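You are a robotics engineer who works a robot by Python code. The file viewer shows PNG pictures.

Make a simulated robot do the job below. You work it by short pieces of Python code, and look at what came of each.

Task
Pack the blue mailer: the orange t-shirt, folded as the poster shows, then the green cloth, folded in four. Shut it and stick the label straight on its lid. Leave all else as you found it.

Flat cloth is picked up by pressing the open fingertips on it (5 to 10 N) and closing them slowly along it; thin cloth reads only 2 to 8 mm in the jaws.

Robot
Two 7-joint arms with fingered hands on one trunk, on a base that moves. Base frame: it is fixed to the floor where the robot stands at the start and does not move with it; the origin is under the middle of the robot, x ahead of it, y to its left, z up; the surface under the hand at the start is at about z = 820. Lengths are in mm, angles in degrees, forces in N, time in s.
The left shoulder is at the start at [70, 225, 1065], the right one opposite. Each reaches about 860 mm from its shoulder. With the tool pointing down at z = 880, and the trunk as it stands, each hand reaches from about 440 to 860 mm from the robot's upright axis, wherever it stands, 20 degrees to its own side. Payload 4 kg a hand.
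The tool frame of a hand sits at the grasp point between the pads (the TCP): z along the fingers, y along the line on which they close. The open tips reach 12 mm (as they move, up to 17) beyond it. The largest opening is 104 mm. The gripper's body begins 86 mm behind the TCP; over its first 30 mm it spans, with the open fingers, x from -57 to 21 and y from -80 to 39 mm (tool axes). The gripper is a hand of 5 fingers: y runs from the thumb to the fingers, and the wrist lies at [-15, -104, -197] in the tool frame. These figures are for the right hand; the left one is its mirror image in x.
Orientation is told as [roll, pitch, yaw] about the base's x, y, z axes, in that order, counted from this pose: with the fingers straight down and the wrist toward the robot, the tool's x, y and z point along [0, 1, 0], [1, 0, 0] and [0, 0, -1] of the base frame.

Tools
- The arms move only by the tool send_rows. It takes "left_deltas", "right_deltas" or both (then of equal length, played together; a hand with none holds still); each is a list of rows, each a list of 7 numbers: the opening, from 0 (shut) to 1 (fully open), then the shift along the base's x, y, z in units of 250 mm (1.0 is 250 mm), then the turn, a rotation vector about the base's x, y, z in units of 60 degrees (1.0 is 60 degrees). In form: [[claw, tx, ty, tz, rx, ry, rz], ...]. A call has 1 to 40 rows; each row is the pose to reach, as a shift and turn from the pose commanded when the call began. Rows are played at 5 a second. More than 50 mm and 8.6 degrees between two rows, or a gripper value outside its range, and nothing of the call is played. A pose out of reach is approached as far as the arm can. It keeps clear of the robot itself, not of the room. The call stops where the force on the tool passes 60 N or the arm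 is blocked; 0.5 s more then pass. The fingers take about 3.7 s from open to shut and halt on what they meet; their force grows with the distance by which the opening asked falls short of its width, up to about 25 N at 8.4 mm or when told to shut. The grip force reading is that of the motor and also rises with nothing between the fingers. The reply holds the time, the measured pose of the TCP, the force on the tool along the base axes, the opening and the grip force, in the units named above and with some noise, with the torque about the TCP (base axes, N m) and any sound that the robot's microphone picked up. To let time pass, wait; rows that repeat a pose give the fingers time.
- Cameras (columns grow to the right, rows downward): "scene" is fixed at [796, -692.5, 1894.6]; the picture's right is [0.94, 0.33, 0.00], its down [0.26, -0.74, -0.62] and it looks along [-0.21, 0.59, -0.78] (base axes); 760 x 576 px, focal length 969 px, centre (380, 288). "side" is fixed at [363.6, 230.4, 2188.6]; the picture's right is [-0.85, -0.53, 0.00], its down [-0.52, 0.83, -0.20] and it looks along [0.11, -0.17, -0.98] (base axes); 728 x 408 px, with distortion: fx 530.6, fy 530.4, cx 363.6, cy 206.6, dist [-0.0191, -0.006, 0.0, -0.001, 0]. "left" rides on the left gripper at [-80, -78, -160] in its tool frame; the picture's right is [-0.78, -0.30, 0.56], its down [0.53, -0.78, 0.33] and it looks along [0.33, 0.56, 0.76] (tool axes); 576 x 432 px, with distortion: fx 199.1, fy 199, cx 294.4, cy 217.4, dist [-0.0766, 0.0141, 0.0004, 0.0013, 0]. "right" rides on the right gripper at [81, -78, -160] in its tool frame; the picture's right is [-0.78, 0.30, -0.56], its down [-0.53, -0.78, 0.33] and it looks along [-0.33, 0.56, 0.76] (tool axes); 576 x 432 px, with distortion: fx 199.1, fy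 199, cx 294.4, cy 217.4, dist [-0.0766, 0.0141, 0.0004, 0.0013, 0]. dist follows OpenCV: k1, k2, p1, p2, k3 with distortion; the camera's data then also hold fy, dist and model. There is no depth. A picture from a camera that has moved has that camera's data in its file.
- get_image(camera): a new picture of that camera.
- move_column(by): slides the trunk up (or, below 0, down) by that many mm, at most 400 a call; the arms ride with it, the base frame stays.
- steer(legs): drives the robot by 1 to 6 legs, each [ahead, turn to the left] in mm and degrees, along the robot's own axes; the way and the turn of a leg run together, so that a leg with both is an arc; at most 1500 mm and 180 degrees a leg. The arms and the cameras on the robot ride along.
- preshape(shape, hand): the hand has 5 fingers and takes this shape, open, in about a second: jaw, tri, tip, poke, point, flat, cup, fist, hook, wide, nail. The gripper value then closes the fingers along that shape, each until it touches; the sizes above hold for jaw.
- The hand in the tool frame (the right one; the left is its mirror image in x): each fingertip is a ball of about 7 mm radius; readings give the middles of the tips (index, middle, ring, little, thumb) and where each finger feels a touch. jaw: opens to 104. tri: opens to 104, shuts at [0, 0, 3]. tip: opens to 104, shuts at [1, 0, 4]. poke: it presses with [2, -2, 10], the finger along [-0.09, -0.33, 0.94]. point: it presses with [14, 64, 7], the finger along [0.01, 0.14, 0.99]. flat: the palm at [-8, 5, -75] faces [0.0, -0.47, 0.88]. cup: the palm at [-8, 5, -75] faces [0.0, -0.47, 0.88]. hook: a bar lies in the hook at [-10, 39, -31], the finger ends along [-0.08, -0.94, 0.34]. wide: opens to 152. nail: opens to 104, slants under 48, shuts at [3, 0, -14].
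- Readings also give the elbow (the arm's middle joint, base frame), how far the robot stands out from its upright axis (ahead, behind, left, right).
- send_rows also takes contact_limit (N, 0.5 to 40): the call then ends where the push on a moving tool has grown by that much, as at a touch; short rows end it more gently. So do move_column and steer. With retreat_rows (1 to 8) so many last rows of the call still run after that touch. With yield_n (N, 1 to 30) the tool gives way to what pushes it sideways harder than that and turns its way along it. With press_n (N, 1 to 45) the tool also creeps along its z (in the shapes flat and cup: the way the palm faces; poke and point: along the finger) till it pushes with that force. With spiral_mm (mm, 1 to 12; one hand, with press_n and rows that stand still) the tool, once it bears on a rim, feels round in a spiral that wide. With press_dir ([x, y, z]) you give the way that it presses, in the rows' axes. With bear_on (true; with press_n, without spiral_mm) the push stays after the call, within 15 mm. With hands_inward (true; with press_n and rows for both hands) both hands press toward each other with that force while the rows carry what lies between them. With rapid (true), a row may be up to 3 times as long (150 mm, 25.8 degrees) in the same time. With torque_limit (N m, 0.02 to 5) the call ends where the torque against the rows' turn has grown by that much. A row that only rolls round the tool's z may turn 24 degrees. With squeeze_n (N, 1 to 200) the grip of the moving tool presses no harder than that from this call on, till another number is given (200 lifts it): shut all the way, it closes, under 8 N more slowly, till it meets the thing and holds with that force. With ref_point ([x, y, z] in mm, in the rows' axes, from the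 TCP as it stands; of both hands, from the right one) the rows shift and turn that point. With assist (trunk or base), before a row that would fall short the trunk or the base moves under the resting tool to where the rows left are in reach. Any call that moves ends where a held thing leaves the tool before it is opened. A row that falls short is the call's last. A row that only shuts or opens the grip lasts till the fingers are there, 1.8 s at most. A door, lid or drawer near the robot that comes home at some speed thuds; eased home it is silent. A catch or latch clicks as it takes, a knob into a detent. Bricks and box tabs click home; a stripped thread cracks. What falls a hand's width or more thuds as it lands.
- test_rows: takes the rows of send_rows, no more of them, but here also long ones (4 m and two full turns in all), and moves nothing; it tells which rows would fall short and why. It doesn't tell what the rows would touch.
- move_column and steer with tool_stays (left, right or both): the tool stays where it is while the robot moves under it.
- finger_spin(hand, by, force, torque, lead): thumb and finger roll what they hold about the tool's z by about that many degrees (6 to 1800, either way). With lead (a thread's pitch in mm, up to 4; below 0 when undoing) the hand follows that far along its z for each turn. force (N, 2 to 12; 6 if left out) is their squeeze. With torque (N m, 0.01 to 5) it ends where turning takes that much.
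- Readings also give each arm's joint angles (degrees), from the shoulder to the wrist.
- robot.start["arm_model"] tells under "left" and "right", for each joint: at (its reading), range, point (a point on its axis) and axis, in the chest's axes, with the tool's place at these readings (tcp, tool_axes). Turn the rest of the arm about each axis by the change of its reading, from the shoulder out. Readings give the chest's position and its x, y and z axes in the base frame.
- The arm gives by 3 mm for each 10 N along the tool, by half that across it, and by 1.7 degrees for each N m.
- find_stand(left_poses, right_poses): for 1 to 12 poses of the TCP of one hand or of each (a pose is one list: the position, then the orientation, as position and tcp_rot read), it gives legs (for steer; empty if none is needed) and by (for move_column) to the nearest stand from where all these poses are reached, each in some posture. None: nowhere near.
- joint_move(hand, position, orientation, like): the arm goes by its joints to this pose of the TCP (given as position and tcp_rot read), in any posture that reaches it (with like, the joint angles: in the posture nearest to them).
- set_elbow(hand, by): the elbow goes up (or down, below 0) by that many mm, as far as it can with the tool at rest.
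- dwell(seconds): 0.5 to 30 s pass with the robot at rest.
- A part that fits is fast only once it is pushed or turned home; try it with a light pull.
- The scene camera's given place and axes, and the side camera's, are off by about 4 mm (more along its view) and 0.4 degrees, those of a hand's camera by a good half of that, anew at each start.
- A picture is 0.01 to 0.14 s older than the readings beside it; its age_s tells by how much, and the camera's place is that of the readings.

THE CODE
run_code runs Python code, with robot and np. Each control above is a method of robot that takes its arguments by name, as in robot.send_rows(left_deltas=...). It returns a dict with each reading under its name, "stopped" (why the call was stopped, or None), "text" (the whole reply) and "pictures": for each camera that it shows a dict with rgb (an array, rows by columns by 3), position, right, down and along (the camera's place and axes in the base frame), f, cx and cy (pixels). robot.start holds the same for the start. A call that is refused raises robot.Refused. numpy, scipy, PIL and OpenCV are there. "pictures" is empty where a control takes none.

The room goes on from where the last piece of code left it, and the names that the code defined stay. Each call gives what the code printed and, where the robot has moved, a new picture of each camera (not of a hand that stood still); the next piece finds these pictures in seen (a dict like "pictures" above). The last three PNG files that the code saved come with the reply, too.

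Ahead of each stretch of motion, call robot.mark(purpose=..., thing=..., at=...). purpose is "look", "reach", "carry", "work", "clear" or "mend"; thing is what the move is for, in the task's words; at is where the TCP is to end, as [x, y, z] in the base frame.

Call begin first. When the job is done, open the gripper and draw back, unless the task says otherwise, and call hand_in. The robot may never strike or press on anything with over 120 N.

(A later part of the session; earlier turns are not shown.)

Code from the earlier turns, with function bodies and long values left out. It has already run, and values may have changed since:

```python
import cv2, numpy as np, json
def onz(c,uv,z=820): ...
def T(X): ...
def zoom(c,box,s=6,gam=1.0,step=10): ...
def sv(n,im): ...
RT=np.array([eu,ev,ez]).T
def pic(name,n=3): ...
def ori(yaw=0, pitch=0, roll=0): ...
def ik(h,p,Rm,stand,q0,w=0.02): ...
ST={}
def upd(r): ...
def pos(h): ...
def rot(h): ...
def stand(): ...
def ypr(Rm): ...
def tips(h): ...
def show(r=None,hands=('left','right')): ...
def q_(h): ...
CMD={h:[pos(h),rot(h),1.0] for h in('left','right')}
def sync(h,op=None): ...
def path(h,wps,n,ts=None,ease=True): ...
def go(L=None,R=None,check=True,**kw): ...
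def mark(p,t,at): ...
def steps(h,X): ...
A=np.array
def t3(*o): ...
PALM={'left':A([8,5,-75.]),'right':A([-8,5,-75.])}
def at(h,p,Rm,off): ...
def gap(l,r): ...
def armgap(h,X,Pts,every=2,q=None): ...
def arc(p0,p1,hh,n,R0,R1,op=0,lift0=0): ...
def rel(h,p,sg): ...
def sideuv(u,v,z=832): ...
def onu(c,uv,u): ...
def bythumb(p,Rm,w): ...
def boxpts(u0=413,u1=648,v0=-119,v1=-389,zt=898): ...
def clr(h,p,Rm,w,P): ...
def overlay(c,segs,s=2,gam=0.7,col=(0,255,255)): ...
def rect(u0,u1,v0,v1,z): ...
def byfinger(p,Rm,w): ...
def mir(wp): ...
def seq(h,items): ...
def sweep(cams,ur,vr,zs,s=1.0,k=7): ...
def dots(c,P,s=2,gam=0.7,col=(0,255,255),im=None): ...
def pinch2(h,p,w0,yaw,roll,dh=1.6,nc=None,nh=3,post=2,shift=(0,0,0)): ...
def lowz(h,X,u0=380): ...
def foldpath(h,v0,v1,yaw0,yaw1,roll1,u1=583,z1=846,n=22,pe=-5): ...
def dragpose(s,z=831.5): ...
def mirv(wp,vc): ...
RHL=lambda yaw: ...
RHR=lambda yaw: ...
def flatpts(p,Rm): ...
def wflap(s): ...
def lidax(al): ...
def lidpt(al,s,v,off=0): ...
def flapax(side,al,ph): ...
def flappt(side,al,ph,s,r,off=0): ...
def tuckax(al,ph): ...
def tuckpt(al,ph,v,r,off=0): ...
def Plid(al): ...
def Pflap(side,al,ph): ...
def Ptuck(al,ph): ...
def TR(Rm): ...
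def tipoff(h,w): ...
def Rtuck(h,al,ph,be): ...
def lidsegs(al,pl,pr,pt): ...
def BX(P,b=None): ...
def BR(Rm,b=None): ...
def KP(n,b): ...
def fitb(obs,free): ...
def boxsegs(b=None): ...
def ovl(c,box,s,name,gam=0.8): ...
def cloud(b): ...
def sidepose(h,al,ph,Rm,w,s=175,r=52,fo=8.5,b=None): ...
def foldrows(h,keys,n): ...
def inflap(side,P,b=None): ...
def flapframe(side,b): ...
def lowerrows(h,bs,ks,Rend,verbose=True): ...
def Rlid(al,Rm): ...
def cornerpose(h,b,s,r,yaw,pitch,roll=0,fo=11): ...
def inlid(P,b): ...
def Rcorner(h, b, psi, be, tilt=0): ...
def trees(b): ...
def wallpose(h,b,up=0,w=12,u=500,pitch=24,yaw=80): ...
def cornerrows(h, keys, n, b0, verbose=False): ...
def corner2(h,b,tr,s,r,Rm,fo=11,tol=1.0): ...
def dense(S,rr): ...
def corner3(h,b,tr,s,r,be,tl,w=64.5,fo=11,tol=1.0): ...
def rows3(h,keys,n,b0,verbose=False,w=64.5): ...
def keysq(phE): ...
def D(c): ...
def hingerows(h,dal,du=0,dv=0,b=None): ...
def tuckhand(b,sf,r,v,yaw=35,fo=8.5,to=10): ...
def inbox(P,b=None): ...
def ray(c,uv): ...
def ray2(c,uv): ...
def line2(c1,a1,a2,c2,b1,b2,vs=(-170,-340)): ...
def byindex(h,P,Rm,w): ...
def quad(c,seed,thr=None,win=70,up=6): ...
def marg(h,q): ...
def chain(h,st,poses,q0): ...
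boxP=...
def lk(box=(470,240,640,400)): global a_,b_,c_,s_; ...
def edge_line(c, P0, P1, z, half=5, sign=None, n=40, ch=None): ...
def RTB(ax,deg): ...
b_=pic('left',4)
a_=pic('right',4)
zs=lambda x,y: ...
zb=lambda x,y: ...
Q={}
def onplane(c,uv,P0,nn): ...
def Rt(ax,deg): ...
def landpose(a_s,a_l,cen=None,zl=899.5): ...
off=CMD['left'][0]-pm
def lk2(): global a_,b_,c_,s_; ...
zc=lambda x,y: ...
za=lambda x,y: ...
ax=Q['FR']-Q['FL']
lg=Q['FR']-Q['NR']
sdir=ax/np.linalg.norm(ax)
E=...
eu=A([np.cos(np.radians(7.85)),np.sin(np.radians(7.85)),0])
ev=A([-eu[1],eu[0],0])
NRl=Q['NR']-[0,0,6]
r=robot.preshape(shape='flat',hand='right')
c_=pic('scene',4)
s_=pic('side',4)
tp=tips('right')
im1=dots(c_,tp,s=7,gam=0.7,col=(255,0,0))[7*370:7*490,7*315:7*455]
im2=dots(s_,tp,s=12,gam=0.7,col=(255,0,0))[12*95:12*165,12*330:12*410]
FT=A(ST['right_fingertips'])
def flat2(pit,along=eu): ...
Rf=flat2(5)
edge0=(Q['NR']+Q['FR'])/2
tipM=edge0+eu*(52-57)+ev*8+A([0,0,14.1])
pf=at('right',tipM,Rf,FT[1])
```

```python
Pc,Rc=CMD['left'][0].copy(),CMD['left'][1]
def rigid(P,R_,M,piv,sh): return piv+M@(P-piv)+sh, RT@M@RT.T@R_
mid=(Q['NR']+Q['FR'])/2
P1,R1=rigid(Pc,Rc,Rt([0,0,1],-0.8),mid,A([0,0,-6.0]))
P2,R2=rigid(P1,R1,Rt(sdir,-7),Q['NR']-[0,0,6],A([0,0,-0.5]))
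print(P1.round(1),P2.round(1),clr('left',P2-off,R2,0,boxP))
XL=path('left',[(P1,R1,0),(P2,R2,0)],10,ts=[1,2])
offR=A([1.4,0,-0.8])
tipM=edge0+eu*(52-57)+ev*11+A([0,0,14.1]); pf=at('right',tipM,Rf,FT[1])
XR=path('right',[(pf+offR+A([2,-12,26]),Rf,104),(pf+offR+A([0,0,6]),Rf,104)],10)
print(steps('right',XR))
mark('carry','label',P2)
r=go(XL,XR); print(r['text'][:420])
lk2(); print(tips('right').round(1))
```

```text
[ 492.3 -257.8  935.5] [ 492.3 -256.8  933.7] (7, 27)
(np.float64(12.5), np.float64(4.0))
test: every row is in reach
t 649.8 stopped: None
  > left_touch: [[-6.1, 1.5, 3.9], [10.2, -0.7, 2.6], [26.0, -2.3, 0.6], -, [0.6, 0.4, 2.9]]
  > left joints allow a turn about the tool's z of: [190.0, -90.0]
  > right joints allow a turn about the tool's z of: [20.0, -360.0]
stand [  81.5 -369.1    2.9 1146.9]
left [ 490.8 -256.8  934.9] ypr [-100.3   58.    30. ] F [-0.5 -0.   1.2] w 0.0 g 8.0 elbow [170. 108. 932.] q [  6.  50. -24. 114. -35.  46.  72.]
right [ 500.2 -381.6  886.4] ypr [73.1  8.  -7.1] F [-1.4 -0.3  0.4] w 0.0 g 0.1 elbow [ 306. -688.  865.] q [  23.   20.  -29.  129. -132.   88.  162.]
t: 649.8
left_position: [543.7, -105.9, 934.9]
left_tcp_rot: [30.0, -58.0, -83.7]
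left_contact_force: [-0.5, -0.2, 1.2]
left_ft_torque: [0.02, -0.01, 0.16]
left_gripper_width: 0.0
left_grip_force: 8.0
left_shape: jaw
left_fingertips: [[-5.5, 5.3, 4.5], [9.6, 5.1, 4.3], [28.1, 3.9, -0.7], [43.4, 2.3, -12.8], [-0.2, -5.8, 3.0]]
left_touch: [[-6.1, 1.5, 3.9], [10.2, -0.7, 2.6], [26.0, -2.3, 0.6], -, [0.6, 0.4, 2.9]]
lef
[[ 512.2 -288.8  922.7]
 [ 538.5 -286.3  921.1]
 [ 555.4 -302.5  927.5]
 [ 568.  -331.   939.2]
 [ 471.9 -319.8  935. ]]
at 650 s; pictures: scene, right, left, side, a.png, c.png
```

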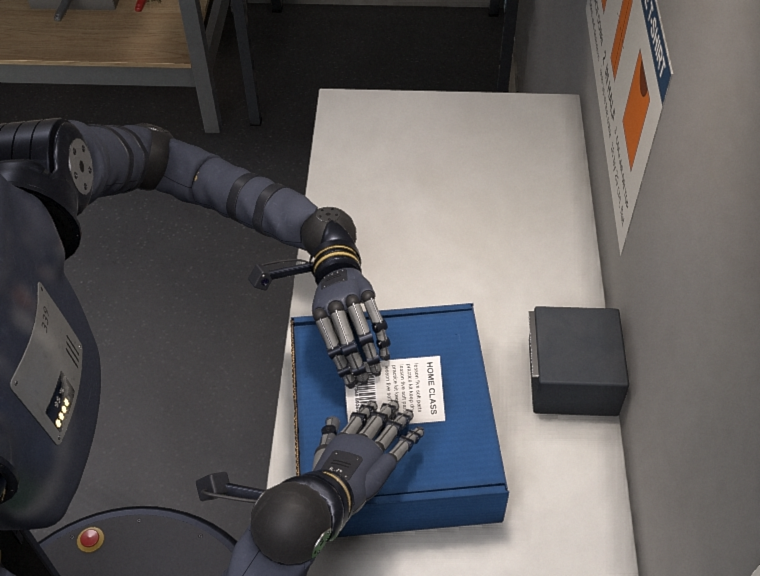

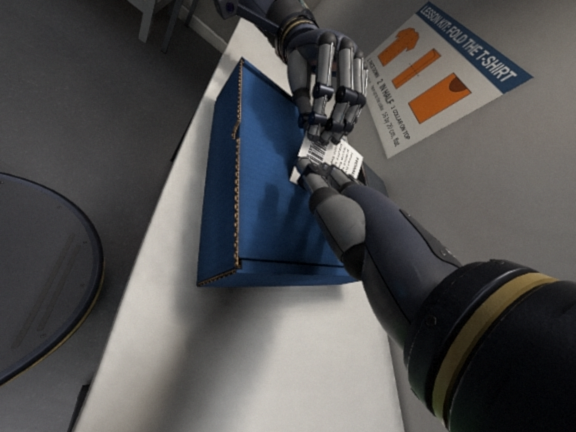

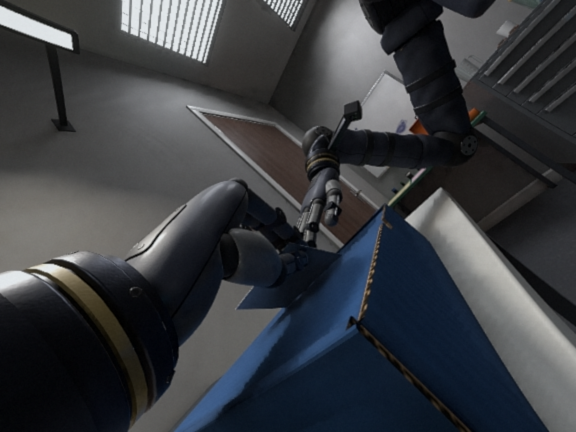

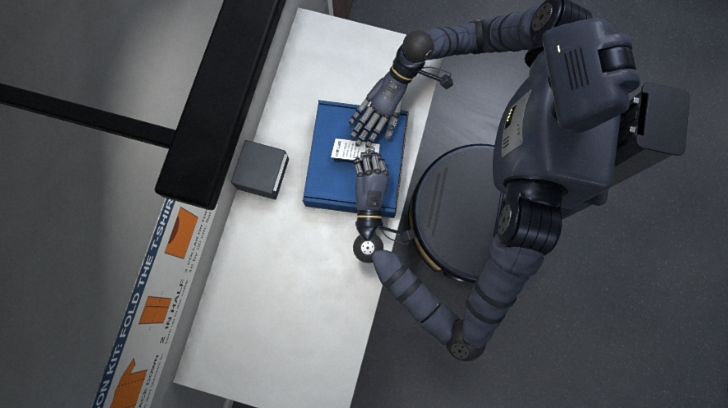

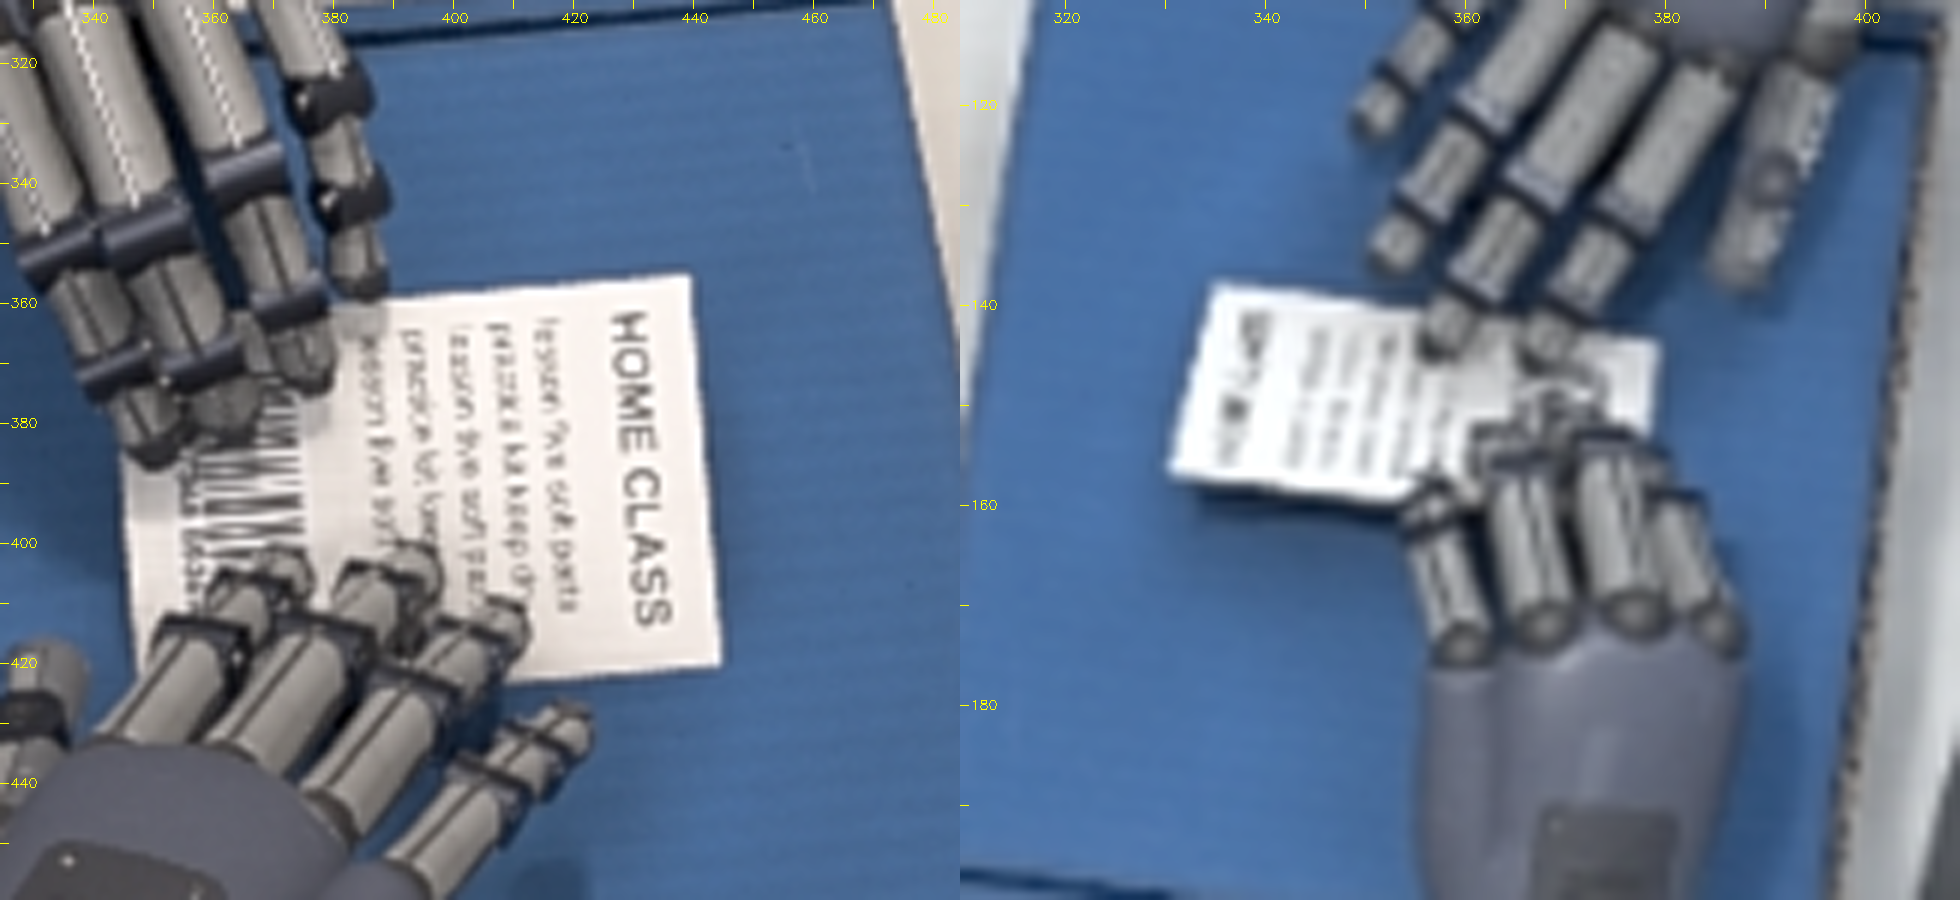

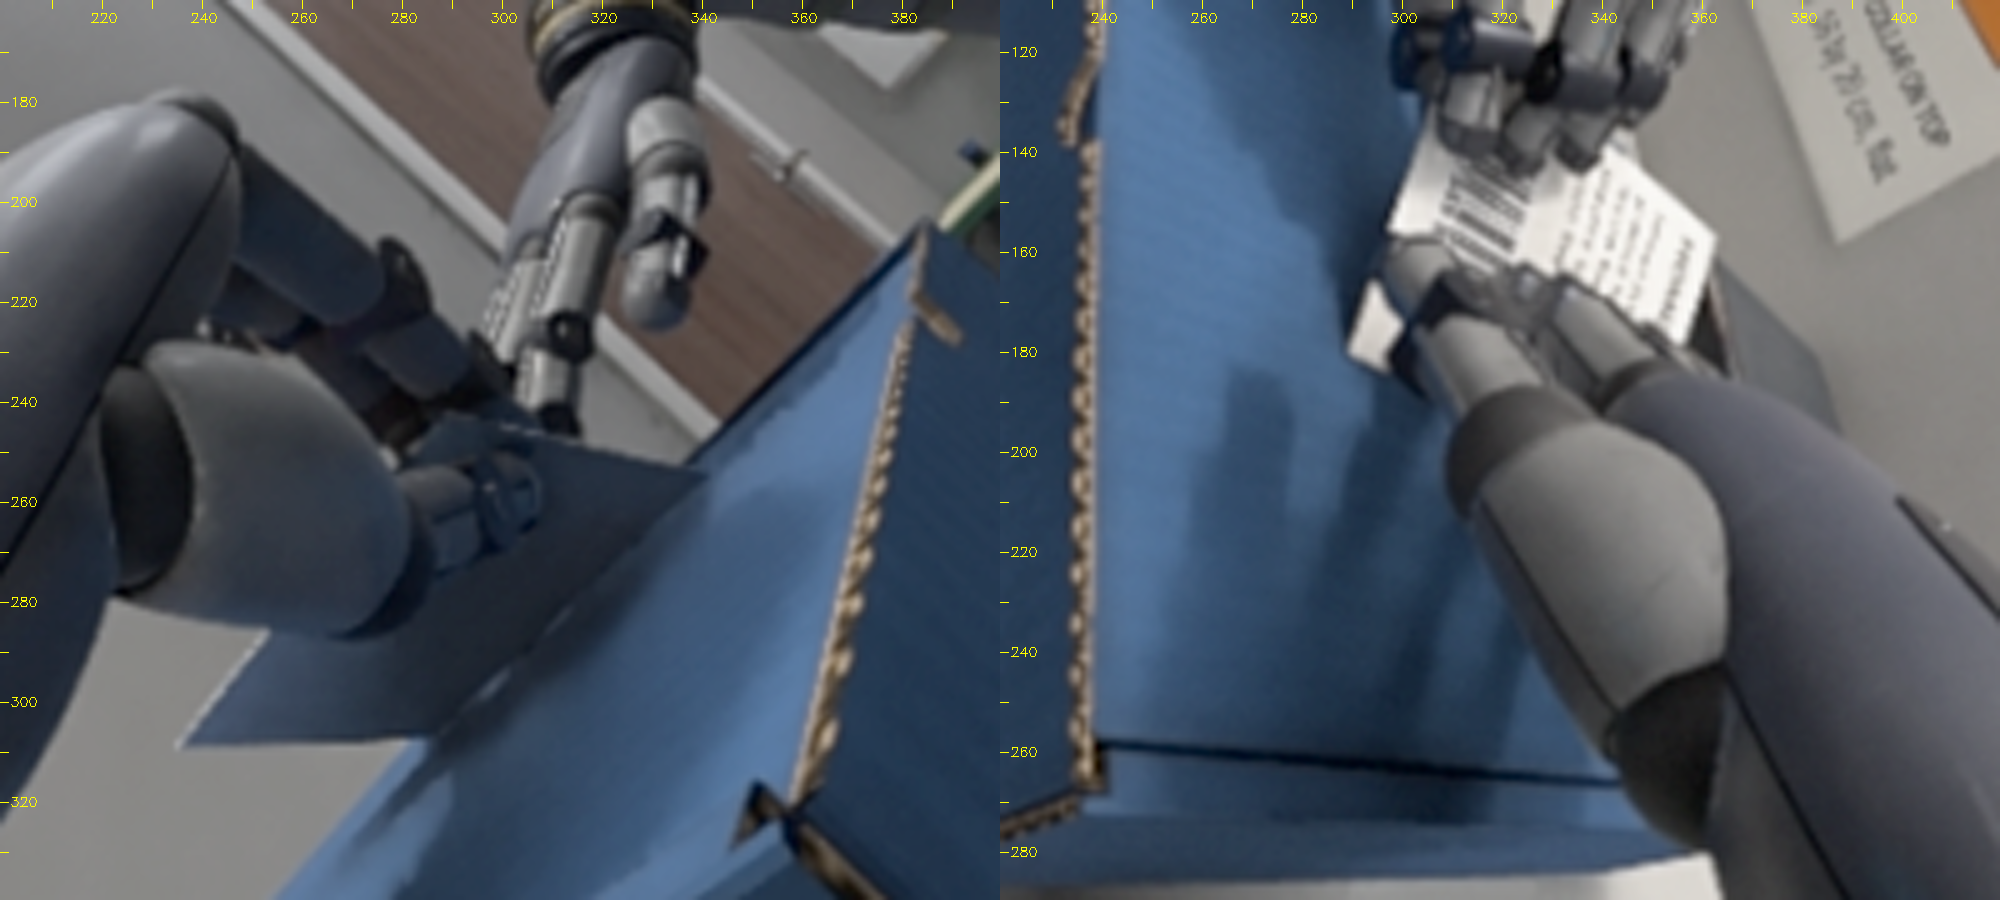

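```python
Q['FR']=t3((c_,zc(721,665)),(s_,zs(1213,283)))
Q['FL']=t3((c_,zc(691,273)),(s_,zs(1167,473)))
Q['NR']=t3((s_,zs(1662,342)),(b_,zb(708,474)),(a_,za(1346,355)))
ax=Q['FR']-Q['FL']; print('tilt',np.degrees(np.arcsin(-ax[2]/np.linalg.norm(ax))),'yaw',np.degrees(np.arctan2(ax[1],ax[0]))+90)
lg=Q['FR']-Q['NR']; print('chord yaw',np.degrees(np.arctan2(lg[1],lg[0])))
a1=T(onz(s_,A([zs(1213,283),zs(1662,342)]),899)); print(a1,np.degrees(np.arctan2(*(a1[0]-a1[1])[[1,0]])))
tp=tips('right'); print(((tp-Q['NR'])@A([eu,ev,[0,0,1]]).T).round(1)); print(ST['right_fingertips'])
print('left wall',edge_line(c_,BX(A([560,-119,901.]))[:2],BX(A([640,-119,901.]))[:2],901),'rear',edge_line(c_,BX(A([648,-140,901.]))[:2],BX(A([648,-370,901.]))[:2],900))
```

```text
[ 600.9 -292.5  899.5] [0.1, 0.1]
[ 592.4 -228.8  942.4] [0.3, 0.3]
[ 486.  -307.1  900.7] [0.3, 1.0, 1.0]
tilt 33.71959239012543 yaw 7.5416296725385195
chord yaw 7.2113574445016635
[[ 601.  -292.7  899. ]
 [ 486.1 -307.9  899. ]] 7.533747226087264
[[ 28.5  14.5  22. ]
 [ 54.8  13.5  20.5]
 [ 69.4  -4.9  26.8]
 [ 77.9 -34.9  38.6]
 [-15.7 -10.6  34.3]]
[[12.5, 96.4, -24.8], [-11.3, 106.2, -18.9], [-33.0, 96.6, -24.0], [-55.0, 74.8, -36.3], [39.7, 57.2, -46.3]]
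left wall (np.float64(7.86), array([ 588.1, -122.5]), np.float64(0.22)) rear (np.float64(-82.14), array([ 653.5, -247.6]), np.float64(0.19))
at 650 s; pictures: none, as the robot has not moved
```

```python
Pr=CMD['right'][0]-2*ev-A([0,0,3])
X=path('right',[(Pr,None,104)],2)+seq('right',[(Pr,CMD['right'][1],104)]*6)
mark('work','label',Pr-[0,0,5])
r=go(R=X,press_n=5,press_dir=[0,0,-1],bear_on=True); print(r['text'][:1100])
lk2(); print(tips('right').round(1))
```

```text
test: every row is in reach
t 651.9 stopped: None
  > left_mean force: [-0.44, -0.32, 0.82]
  > left_touch: [[-5.4, 1.7, 3.1], [9.9, -1.0, 3.4], [27.9, -1.3, -0.1], -, [0.9, -0.6, 2.9]]
  > right_mean force: [-2.51, -0.93, 0.49]
  > right_still pressing with: 5
  > right_touch: [[12.5, 98.5, -19.6], [-10.1, 109.1, -15.5], -, -, -]
  > right joints allow a turn about the tool's z of: [20.0, -360.0]
stand [  81.4 -369.     2.9 1146.9]
right [ 500.8 -383.1  867.8] ypr [73.1  8.8 -7.2] F [-3.  -0.2  2.2] w 0.0 g 0.0 elbow [ 290. -695.  860.] q [  20.   21.  -29.  128. -133.   85.  160.]
t: 651.9
left_position: [543.8, -106.0, 934.5]
left_tcp_rot: [30.0, -58.0, -83.8]
left_contact_force: [-0.5, -0.5, 0.3]
left_mean force: [-0.44, -0.32, 0.82]
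left_ft_torque: [0.02, -0.01, 0.19]
left_gripper_width: 0.0
left_grip_force: 8.0
left_shape: jaw
left_fingertips: [[-5.5, 5.3, 4.5], [11.2, 4.4, 4.6], [28.2, 3.4, 0.7], [43.4, 2.3, -12.8], [-0.2, -5.8, 3.0]]
left_touch: [[-5.4, 1.7, 3.1], [9.9, -1.0, 3.4], [27.9, -1.3, -0.1], -, [0.9, -0.6, 2.9]]
left_joint angles: [6.5, 49.9, -24.3, 114.3, -34.6, 45.5, 72.1]
left_elbow: [132.0, 152.0, 932.0]
right_position: [589.4, -224.1, 867.8]
right_tcp_rot: [-7.2, -8.8, 89.7]
right_contact_force: [-2.8, -1.0, 2.2]
right_mean force: [-2.51, -0.93, 0.49]
right_still pressing with: 5
right_ft_torque: [0.44, -0.15, -0.05]
right_gripper_width: 0.0
right_grip_force: 0.0
right_shape: flat
right_fingertips: [[11.8, 96.9, -25.2], [-11.3, 108.4, -20.9], [-33.0, 96.6, -24.0], [-55.0, 74.8, -36.3], [39.7, 57.2, -46.3]]
right_touch: [[12.5, 98.5, -19.6], [-10.1, 109.1, -15.5], -, -, -]
right_joint angles: [19.6, 21.3, -28.6, 127.9, -133.2, 84.6, 159.7]

[[ 513.4 -290.6  905.9]
 [ 539.2 -286.4  906.3]
 [ 555.8 -304.5  910.2]
 [ 568.2 -333.2  921.6]
 [ 472.2 -321.9  917. ]]
at 652 s; pictures: scene, right, side, a.png, c.png
```

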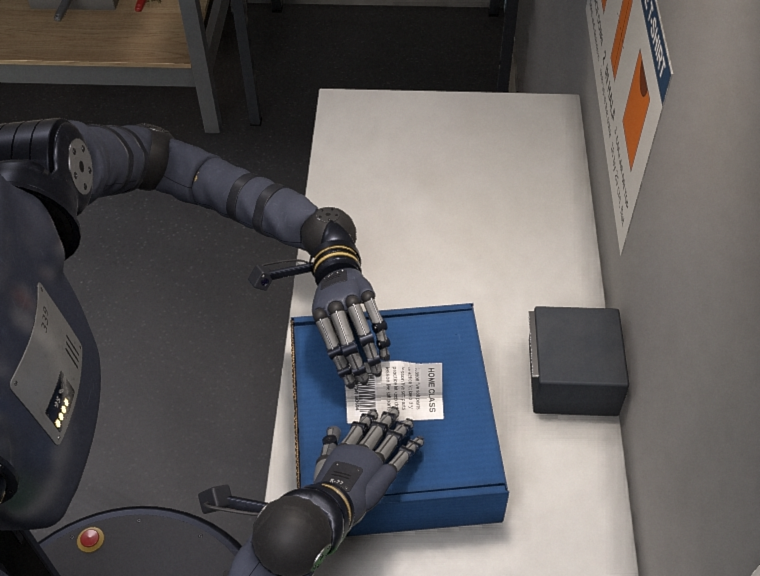

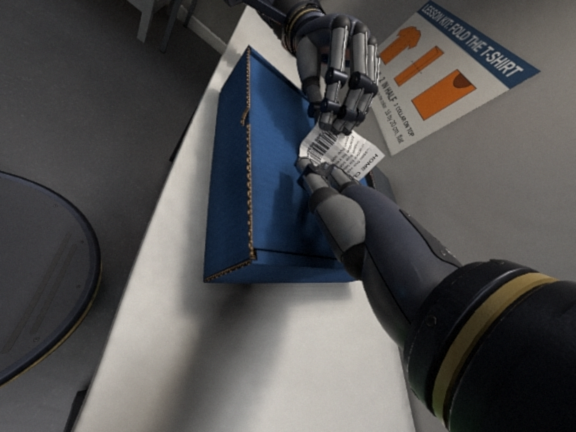

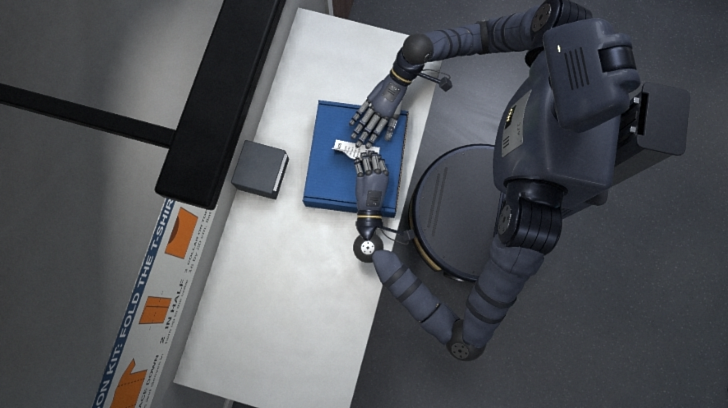

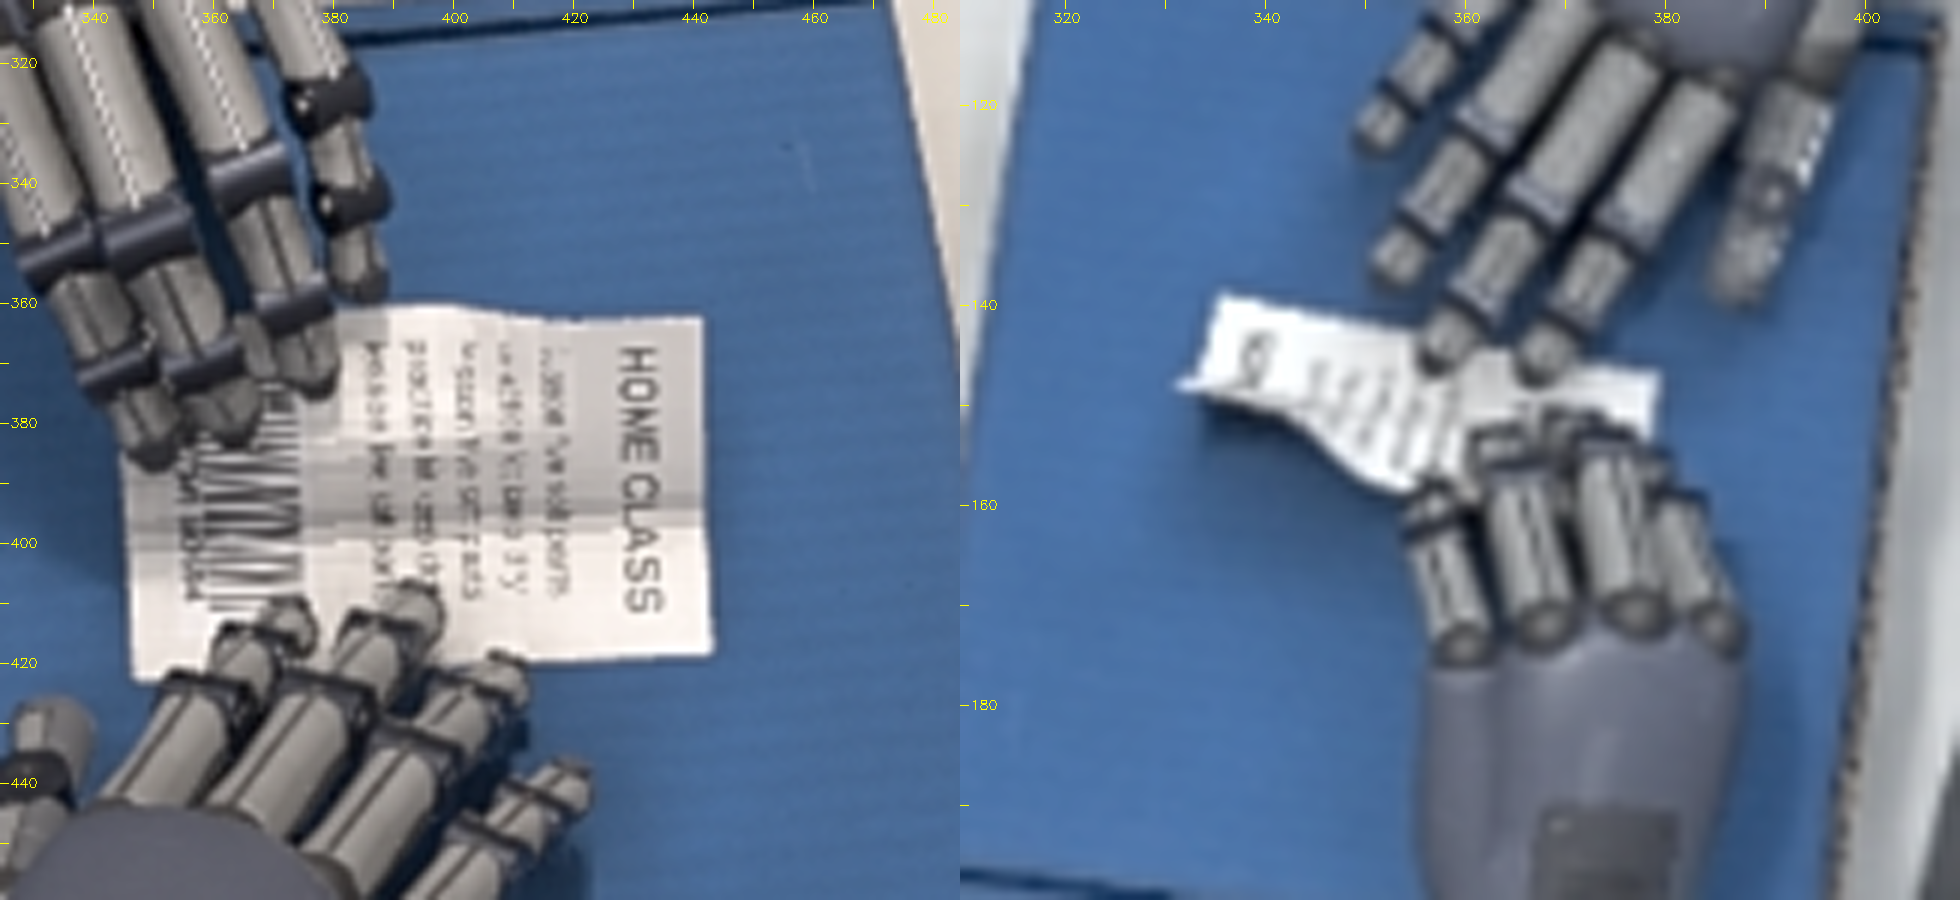

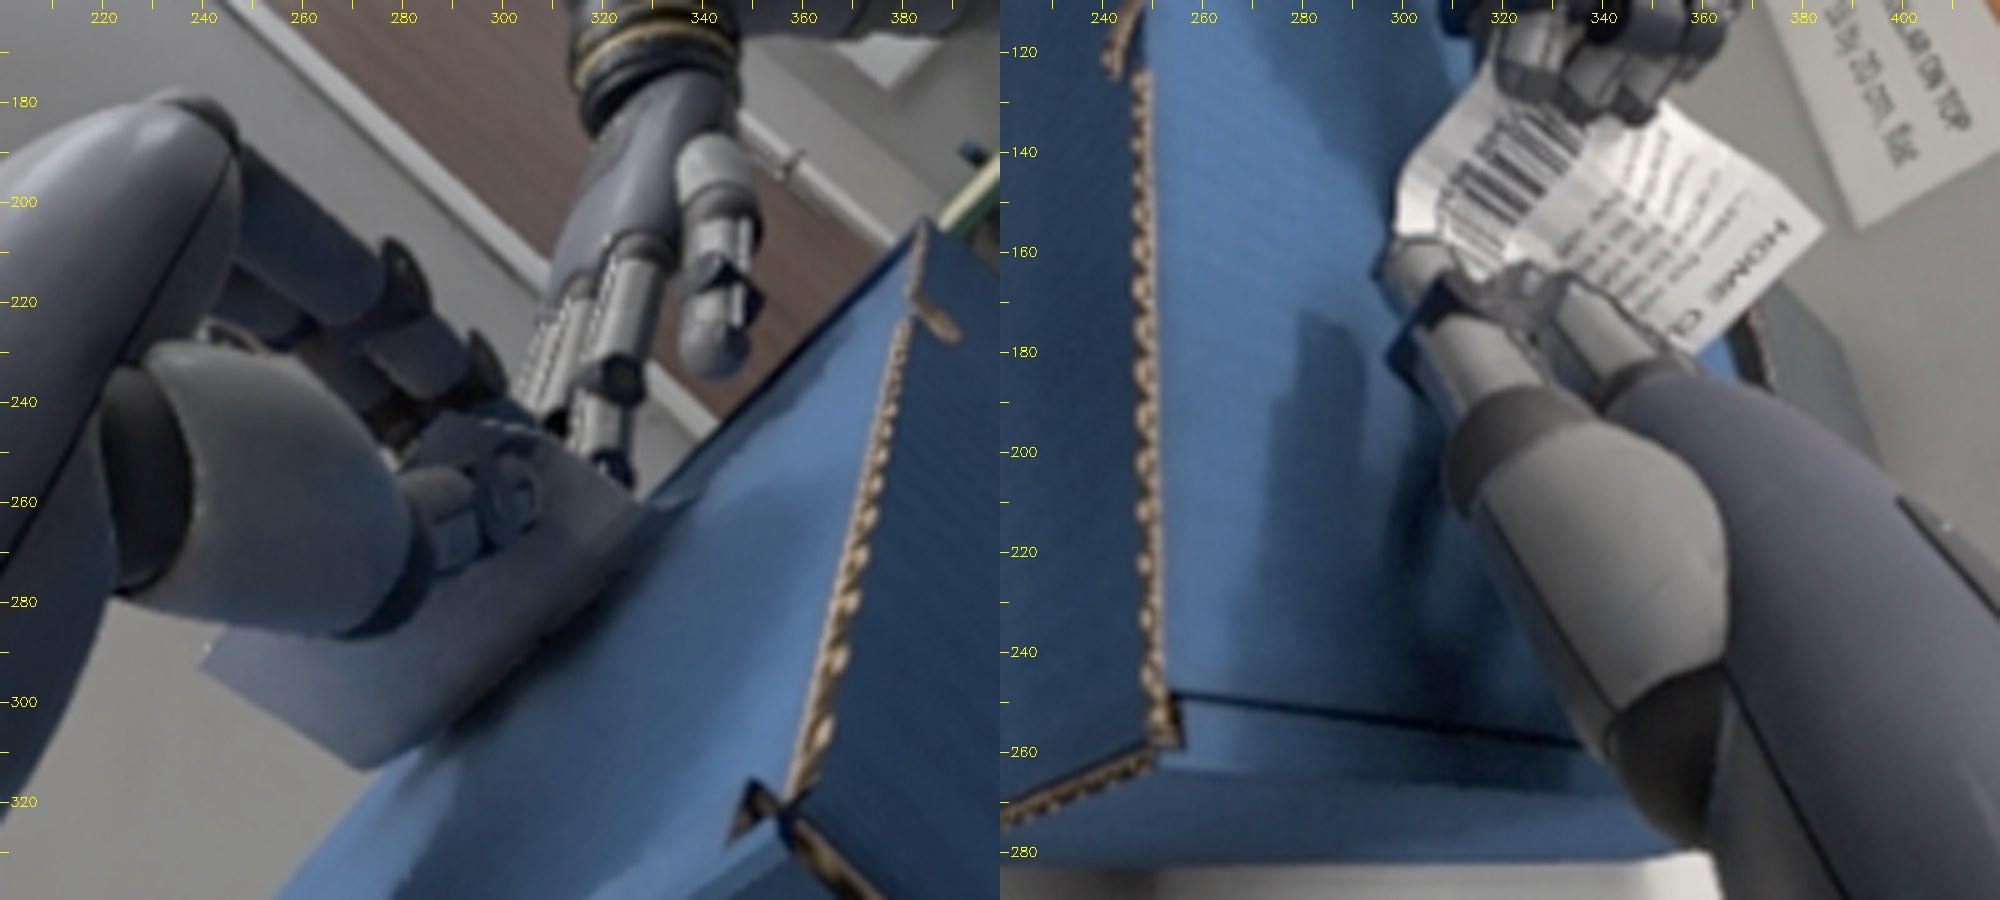

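```python
Q['FR']=t3((c_,zc(714,653)),(s_,zs(1220,293)))
Q['NR']=t3((c_,zc(133,680)),(s_,zs(1661,372)))
Q['FL']=t3((c_,zc(703,316)),(s_,zs(1174,385)))
lg=Q['FR']-Q['NR']; print('chord yaw',np.degrees(np.arctan2(lg[1],lg[0])))
print('kink',T(onz(c_,A([zc(130,550),zc(380,540),zc(707,527)]),899)).round(1))
print(T(onz(c_,A([zc(133,680),zc(530,660),zc(714,653)]),899)).round(1))
print(T(onz(s_,A([zs(1661,372),zs(1590,360),zs(1490,343),zs(1400,327),zs(1300,310),zs(1220,293)]),899)).round(1))
sv('b.png',zoom(b_,(220,215,360,330),10,0.55))
```

```text
[ 598.9 -290.2  900. ] [0.5, 0.5]
[ 484.7 -300.2  898.6] [0.4, 0.4]
[ 594.8 -247.4  954.7] [0.0, 0.0]
chord yaw 4.9672053077417475
kink [[ 482.5 -270.4  899. ]
 [ 532.4 -266.1  899. ]
 [ 597.8 -260.4  899. ]]
[[ 485.1 -300.4  899. ]
 [ 563.2 -292.6  899. ]
 [ 599.4 -289.6  899. ]]
[[ 484.3 -300.1  899. ]
 [ 502.6 -298.4  899. ]
 [ 528.4 -296.   899. ]
 [ 551.7 -294.   899. ]
 [ 577.6 -291.6  899. ]
 [ 598.5 -290.6  899. ]]
at 652 s; pictures: b.png
```

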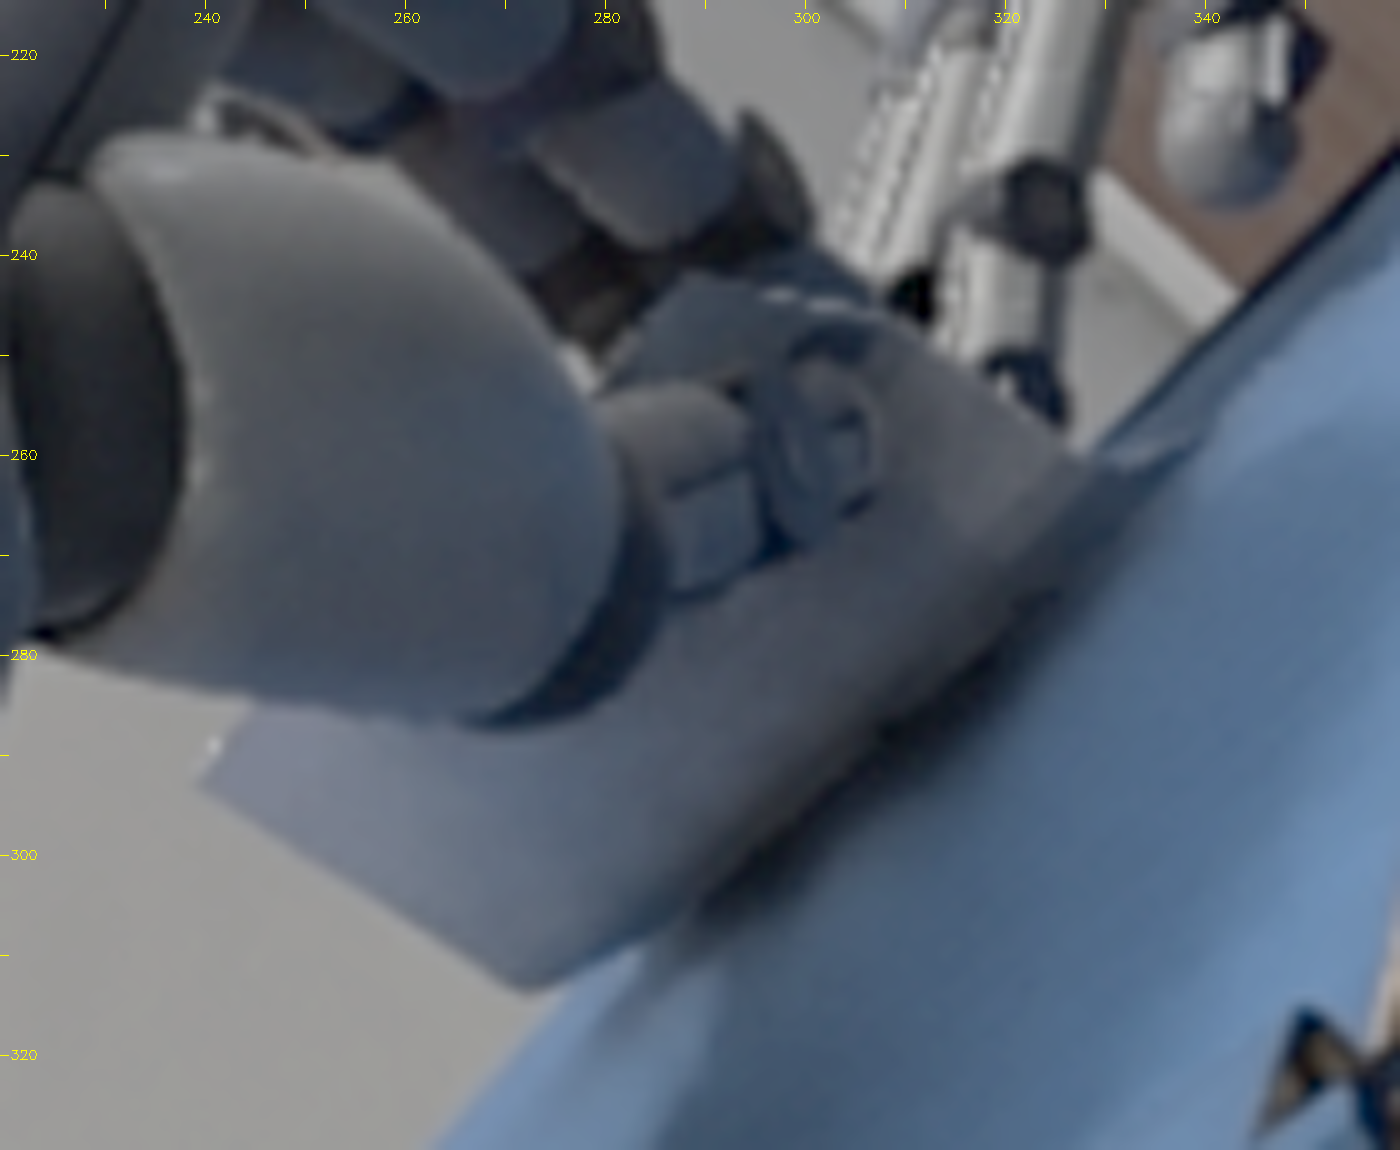

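```python
tp=tips('right'); piv=tp[0].copy()
Pc,Rc=CMD['right'][0].copy(),CMD['right'][1]
P1,R1=rigid(Pc,Rc,Rt([0,0,1],3.2),piv,A([0,0,0]))
X=path('right',[(P1,R1,104)],5)+seq('right',[(P1,R1,104)]*1)
mark('work','label',P1)
r=go(R=X,press_n=5,press_dir=[0,0,-1],bear_on=True)
lk2(); print(tips('right').round(1))
print('edge scene',edge_line(c_,(572,-292),(596,-289.5),899,half=7,n=12),'side',edge_line(s_,(555,-293.5),(594,-290),899,half=7,n=16),edge_line(s_,(487,-300),(500,-298.5),899,half=7,n=8))
print('left wall',edge_line(c_,BX(A([560,-119,901.]))[:2],BX(A([640,-119,901.]))[:2],901),'rear',edge_line(c_,BX(A([648,-140,901.]))[:2],BX(A([648,-370,901.]))[:2],900))
```

```text
test: every row is in reach
t 653.5 stopped: None
  > left_touch: [[-6.0, 1.4, 3.5], [9.8, -0.3, 2.8], [28.3, -3.0, -0.5], -, [0.2, -0.2, 3.8]]
  > right_still pressing with: 5
  > right_touch: [[12.7, 97.6, -20.5], [-9.3, 108.2, -17.1], -, -, -]
  > right joints allow a turn about the tool's z of: [30.0, -360.0]
stand [  81.2 -369.1    2.9 1146.9]
right [ 505.7 -384.2  865.7] ypr [76.4  9.1 -7.2] F [-4.1  0.8  1.1] w 96.0 g 0.2 elbow [ 294. -698.  863.] q [  20.   22.  -28.  126. -130.   84.  156.]
[[ 512.3 -291.6  905.2]
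 [ 535.9 -286.7  906.8]
 [ 556.  -302.8  908.6]
 [ 570.1 -330.8  919.9]
 [ 473.6 -325.   915.2]]
edge scene (np.float64(4.52), array([ 583.9, -290.2]), np.float64(0.16)) side (np.float64(3.82), array([ 574.4, -290.5]), np.float64(0.32)) (np.float64(3.36), array([ 493.2, -296.6]), np.float64(0.21))
left wall (np.float64(7.87), array([ 588.1, -122.5]), np.float64(0.23)) rear (np.float64(-82.13), array([ 653.4, -247.6]), np.float64(0.18))
at 654 s; pictures: scene, right, side, a.png, c.png
```

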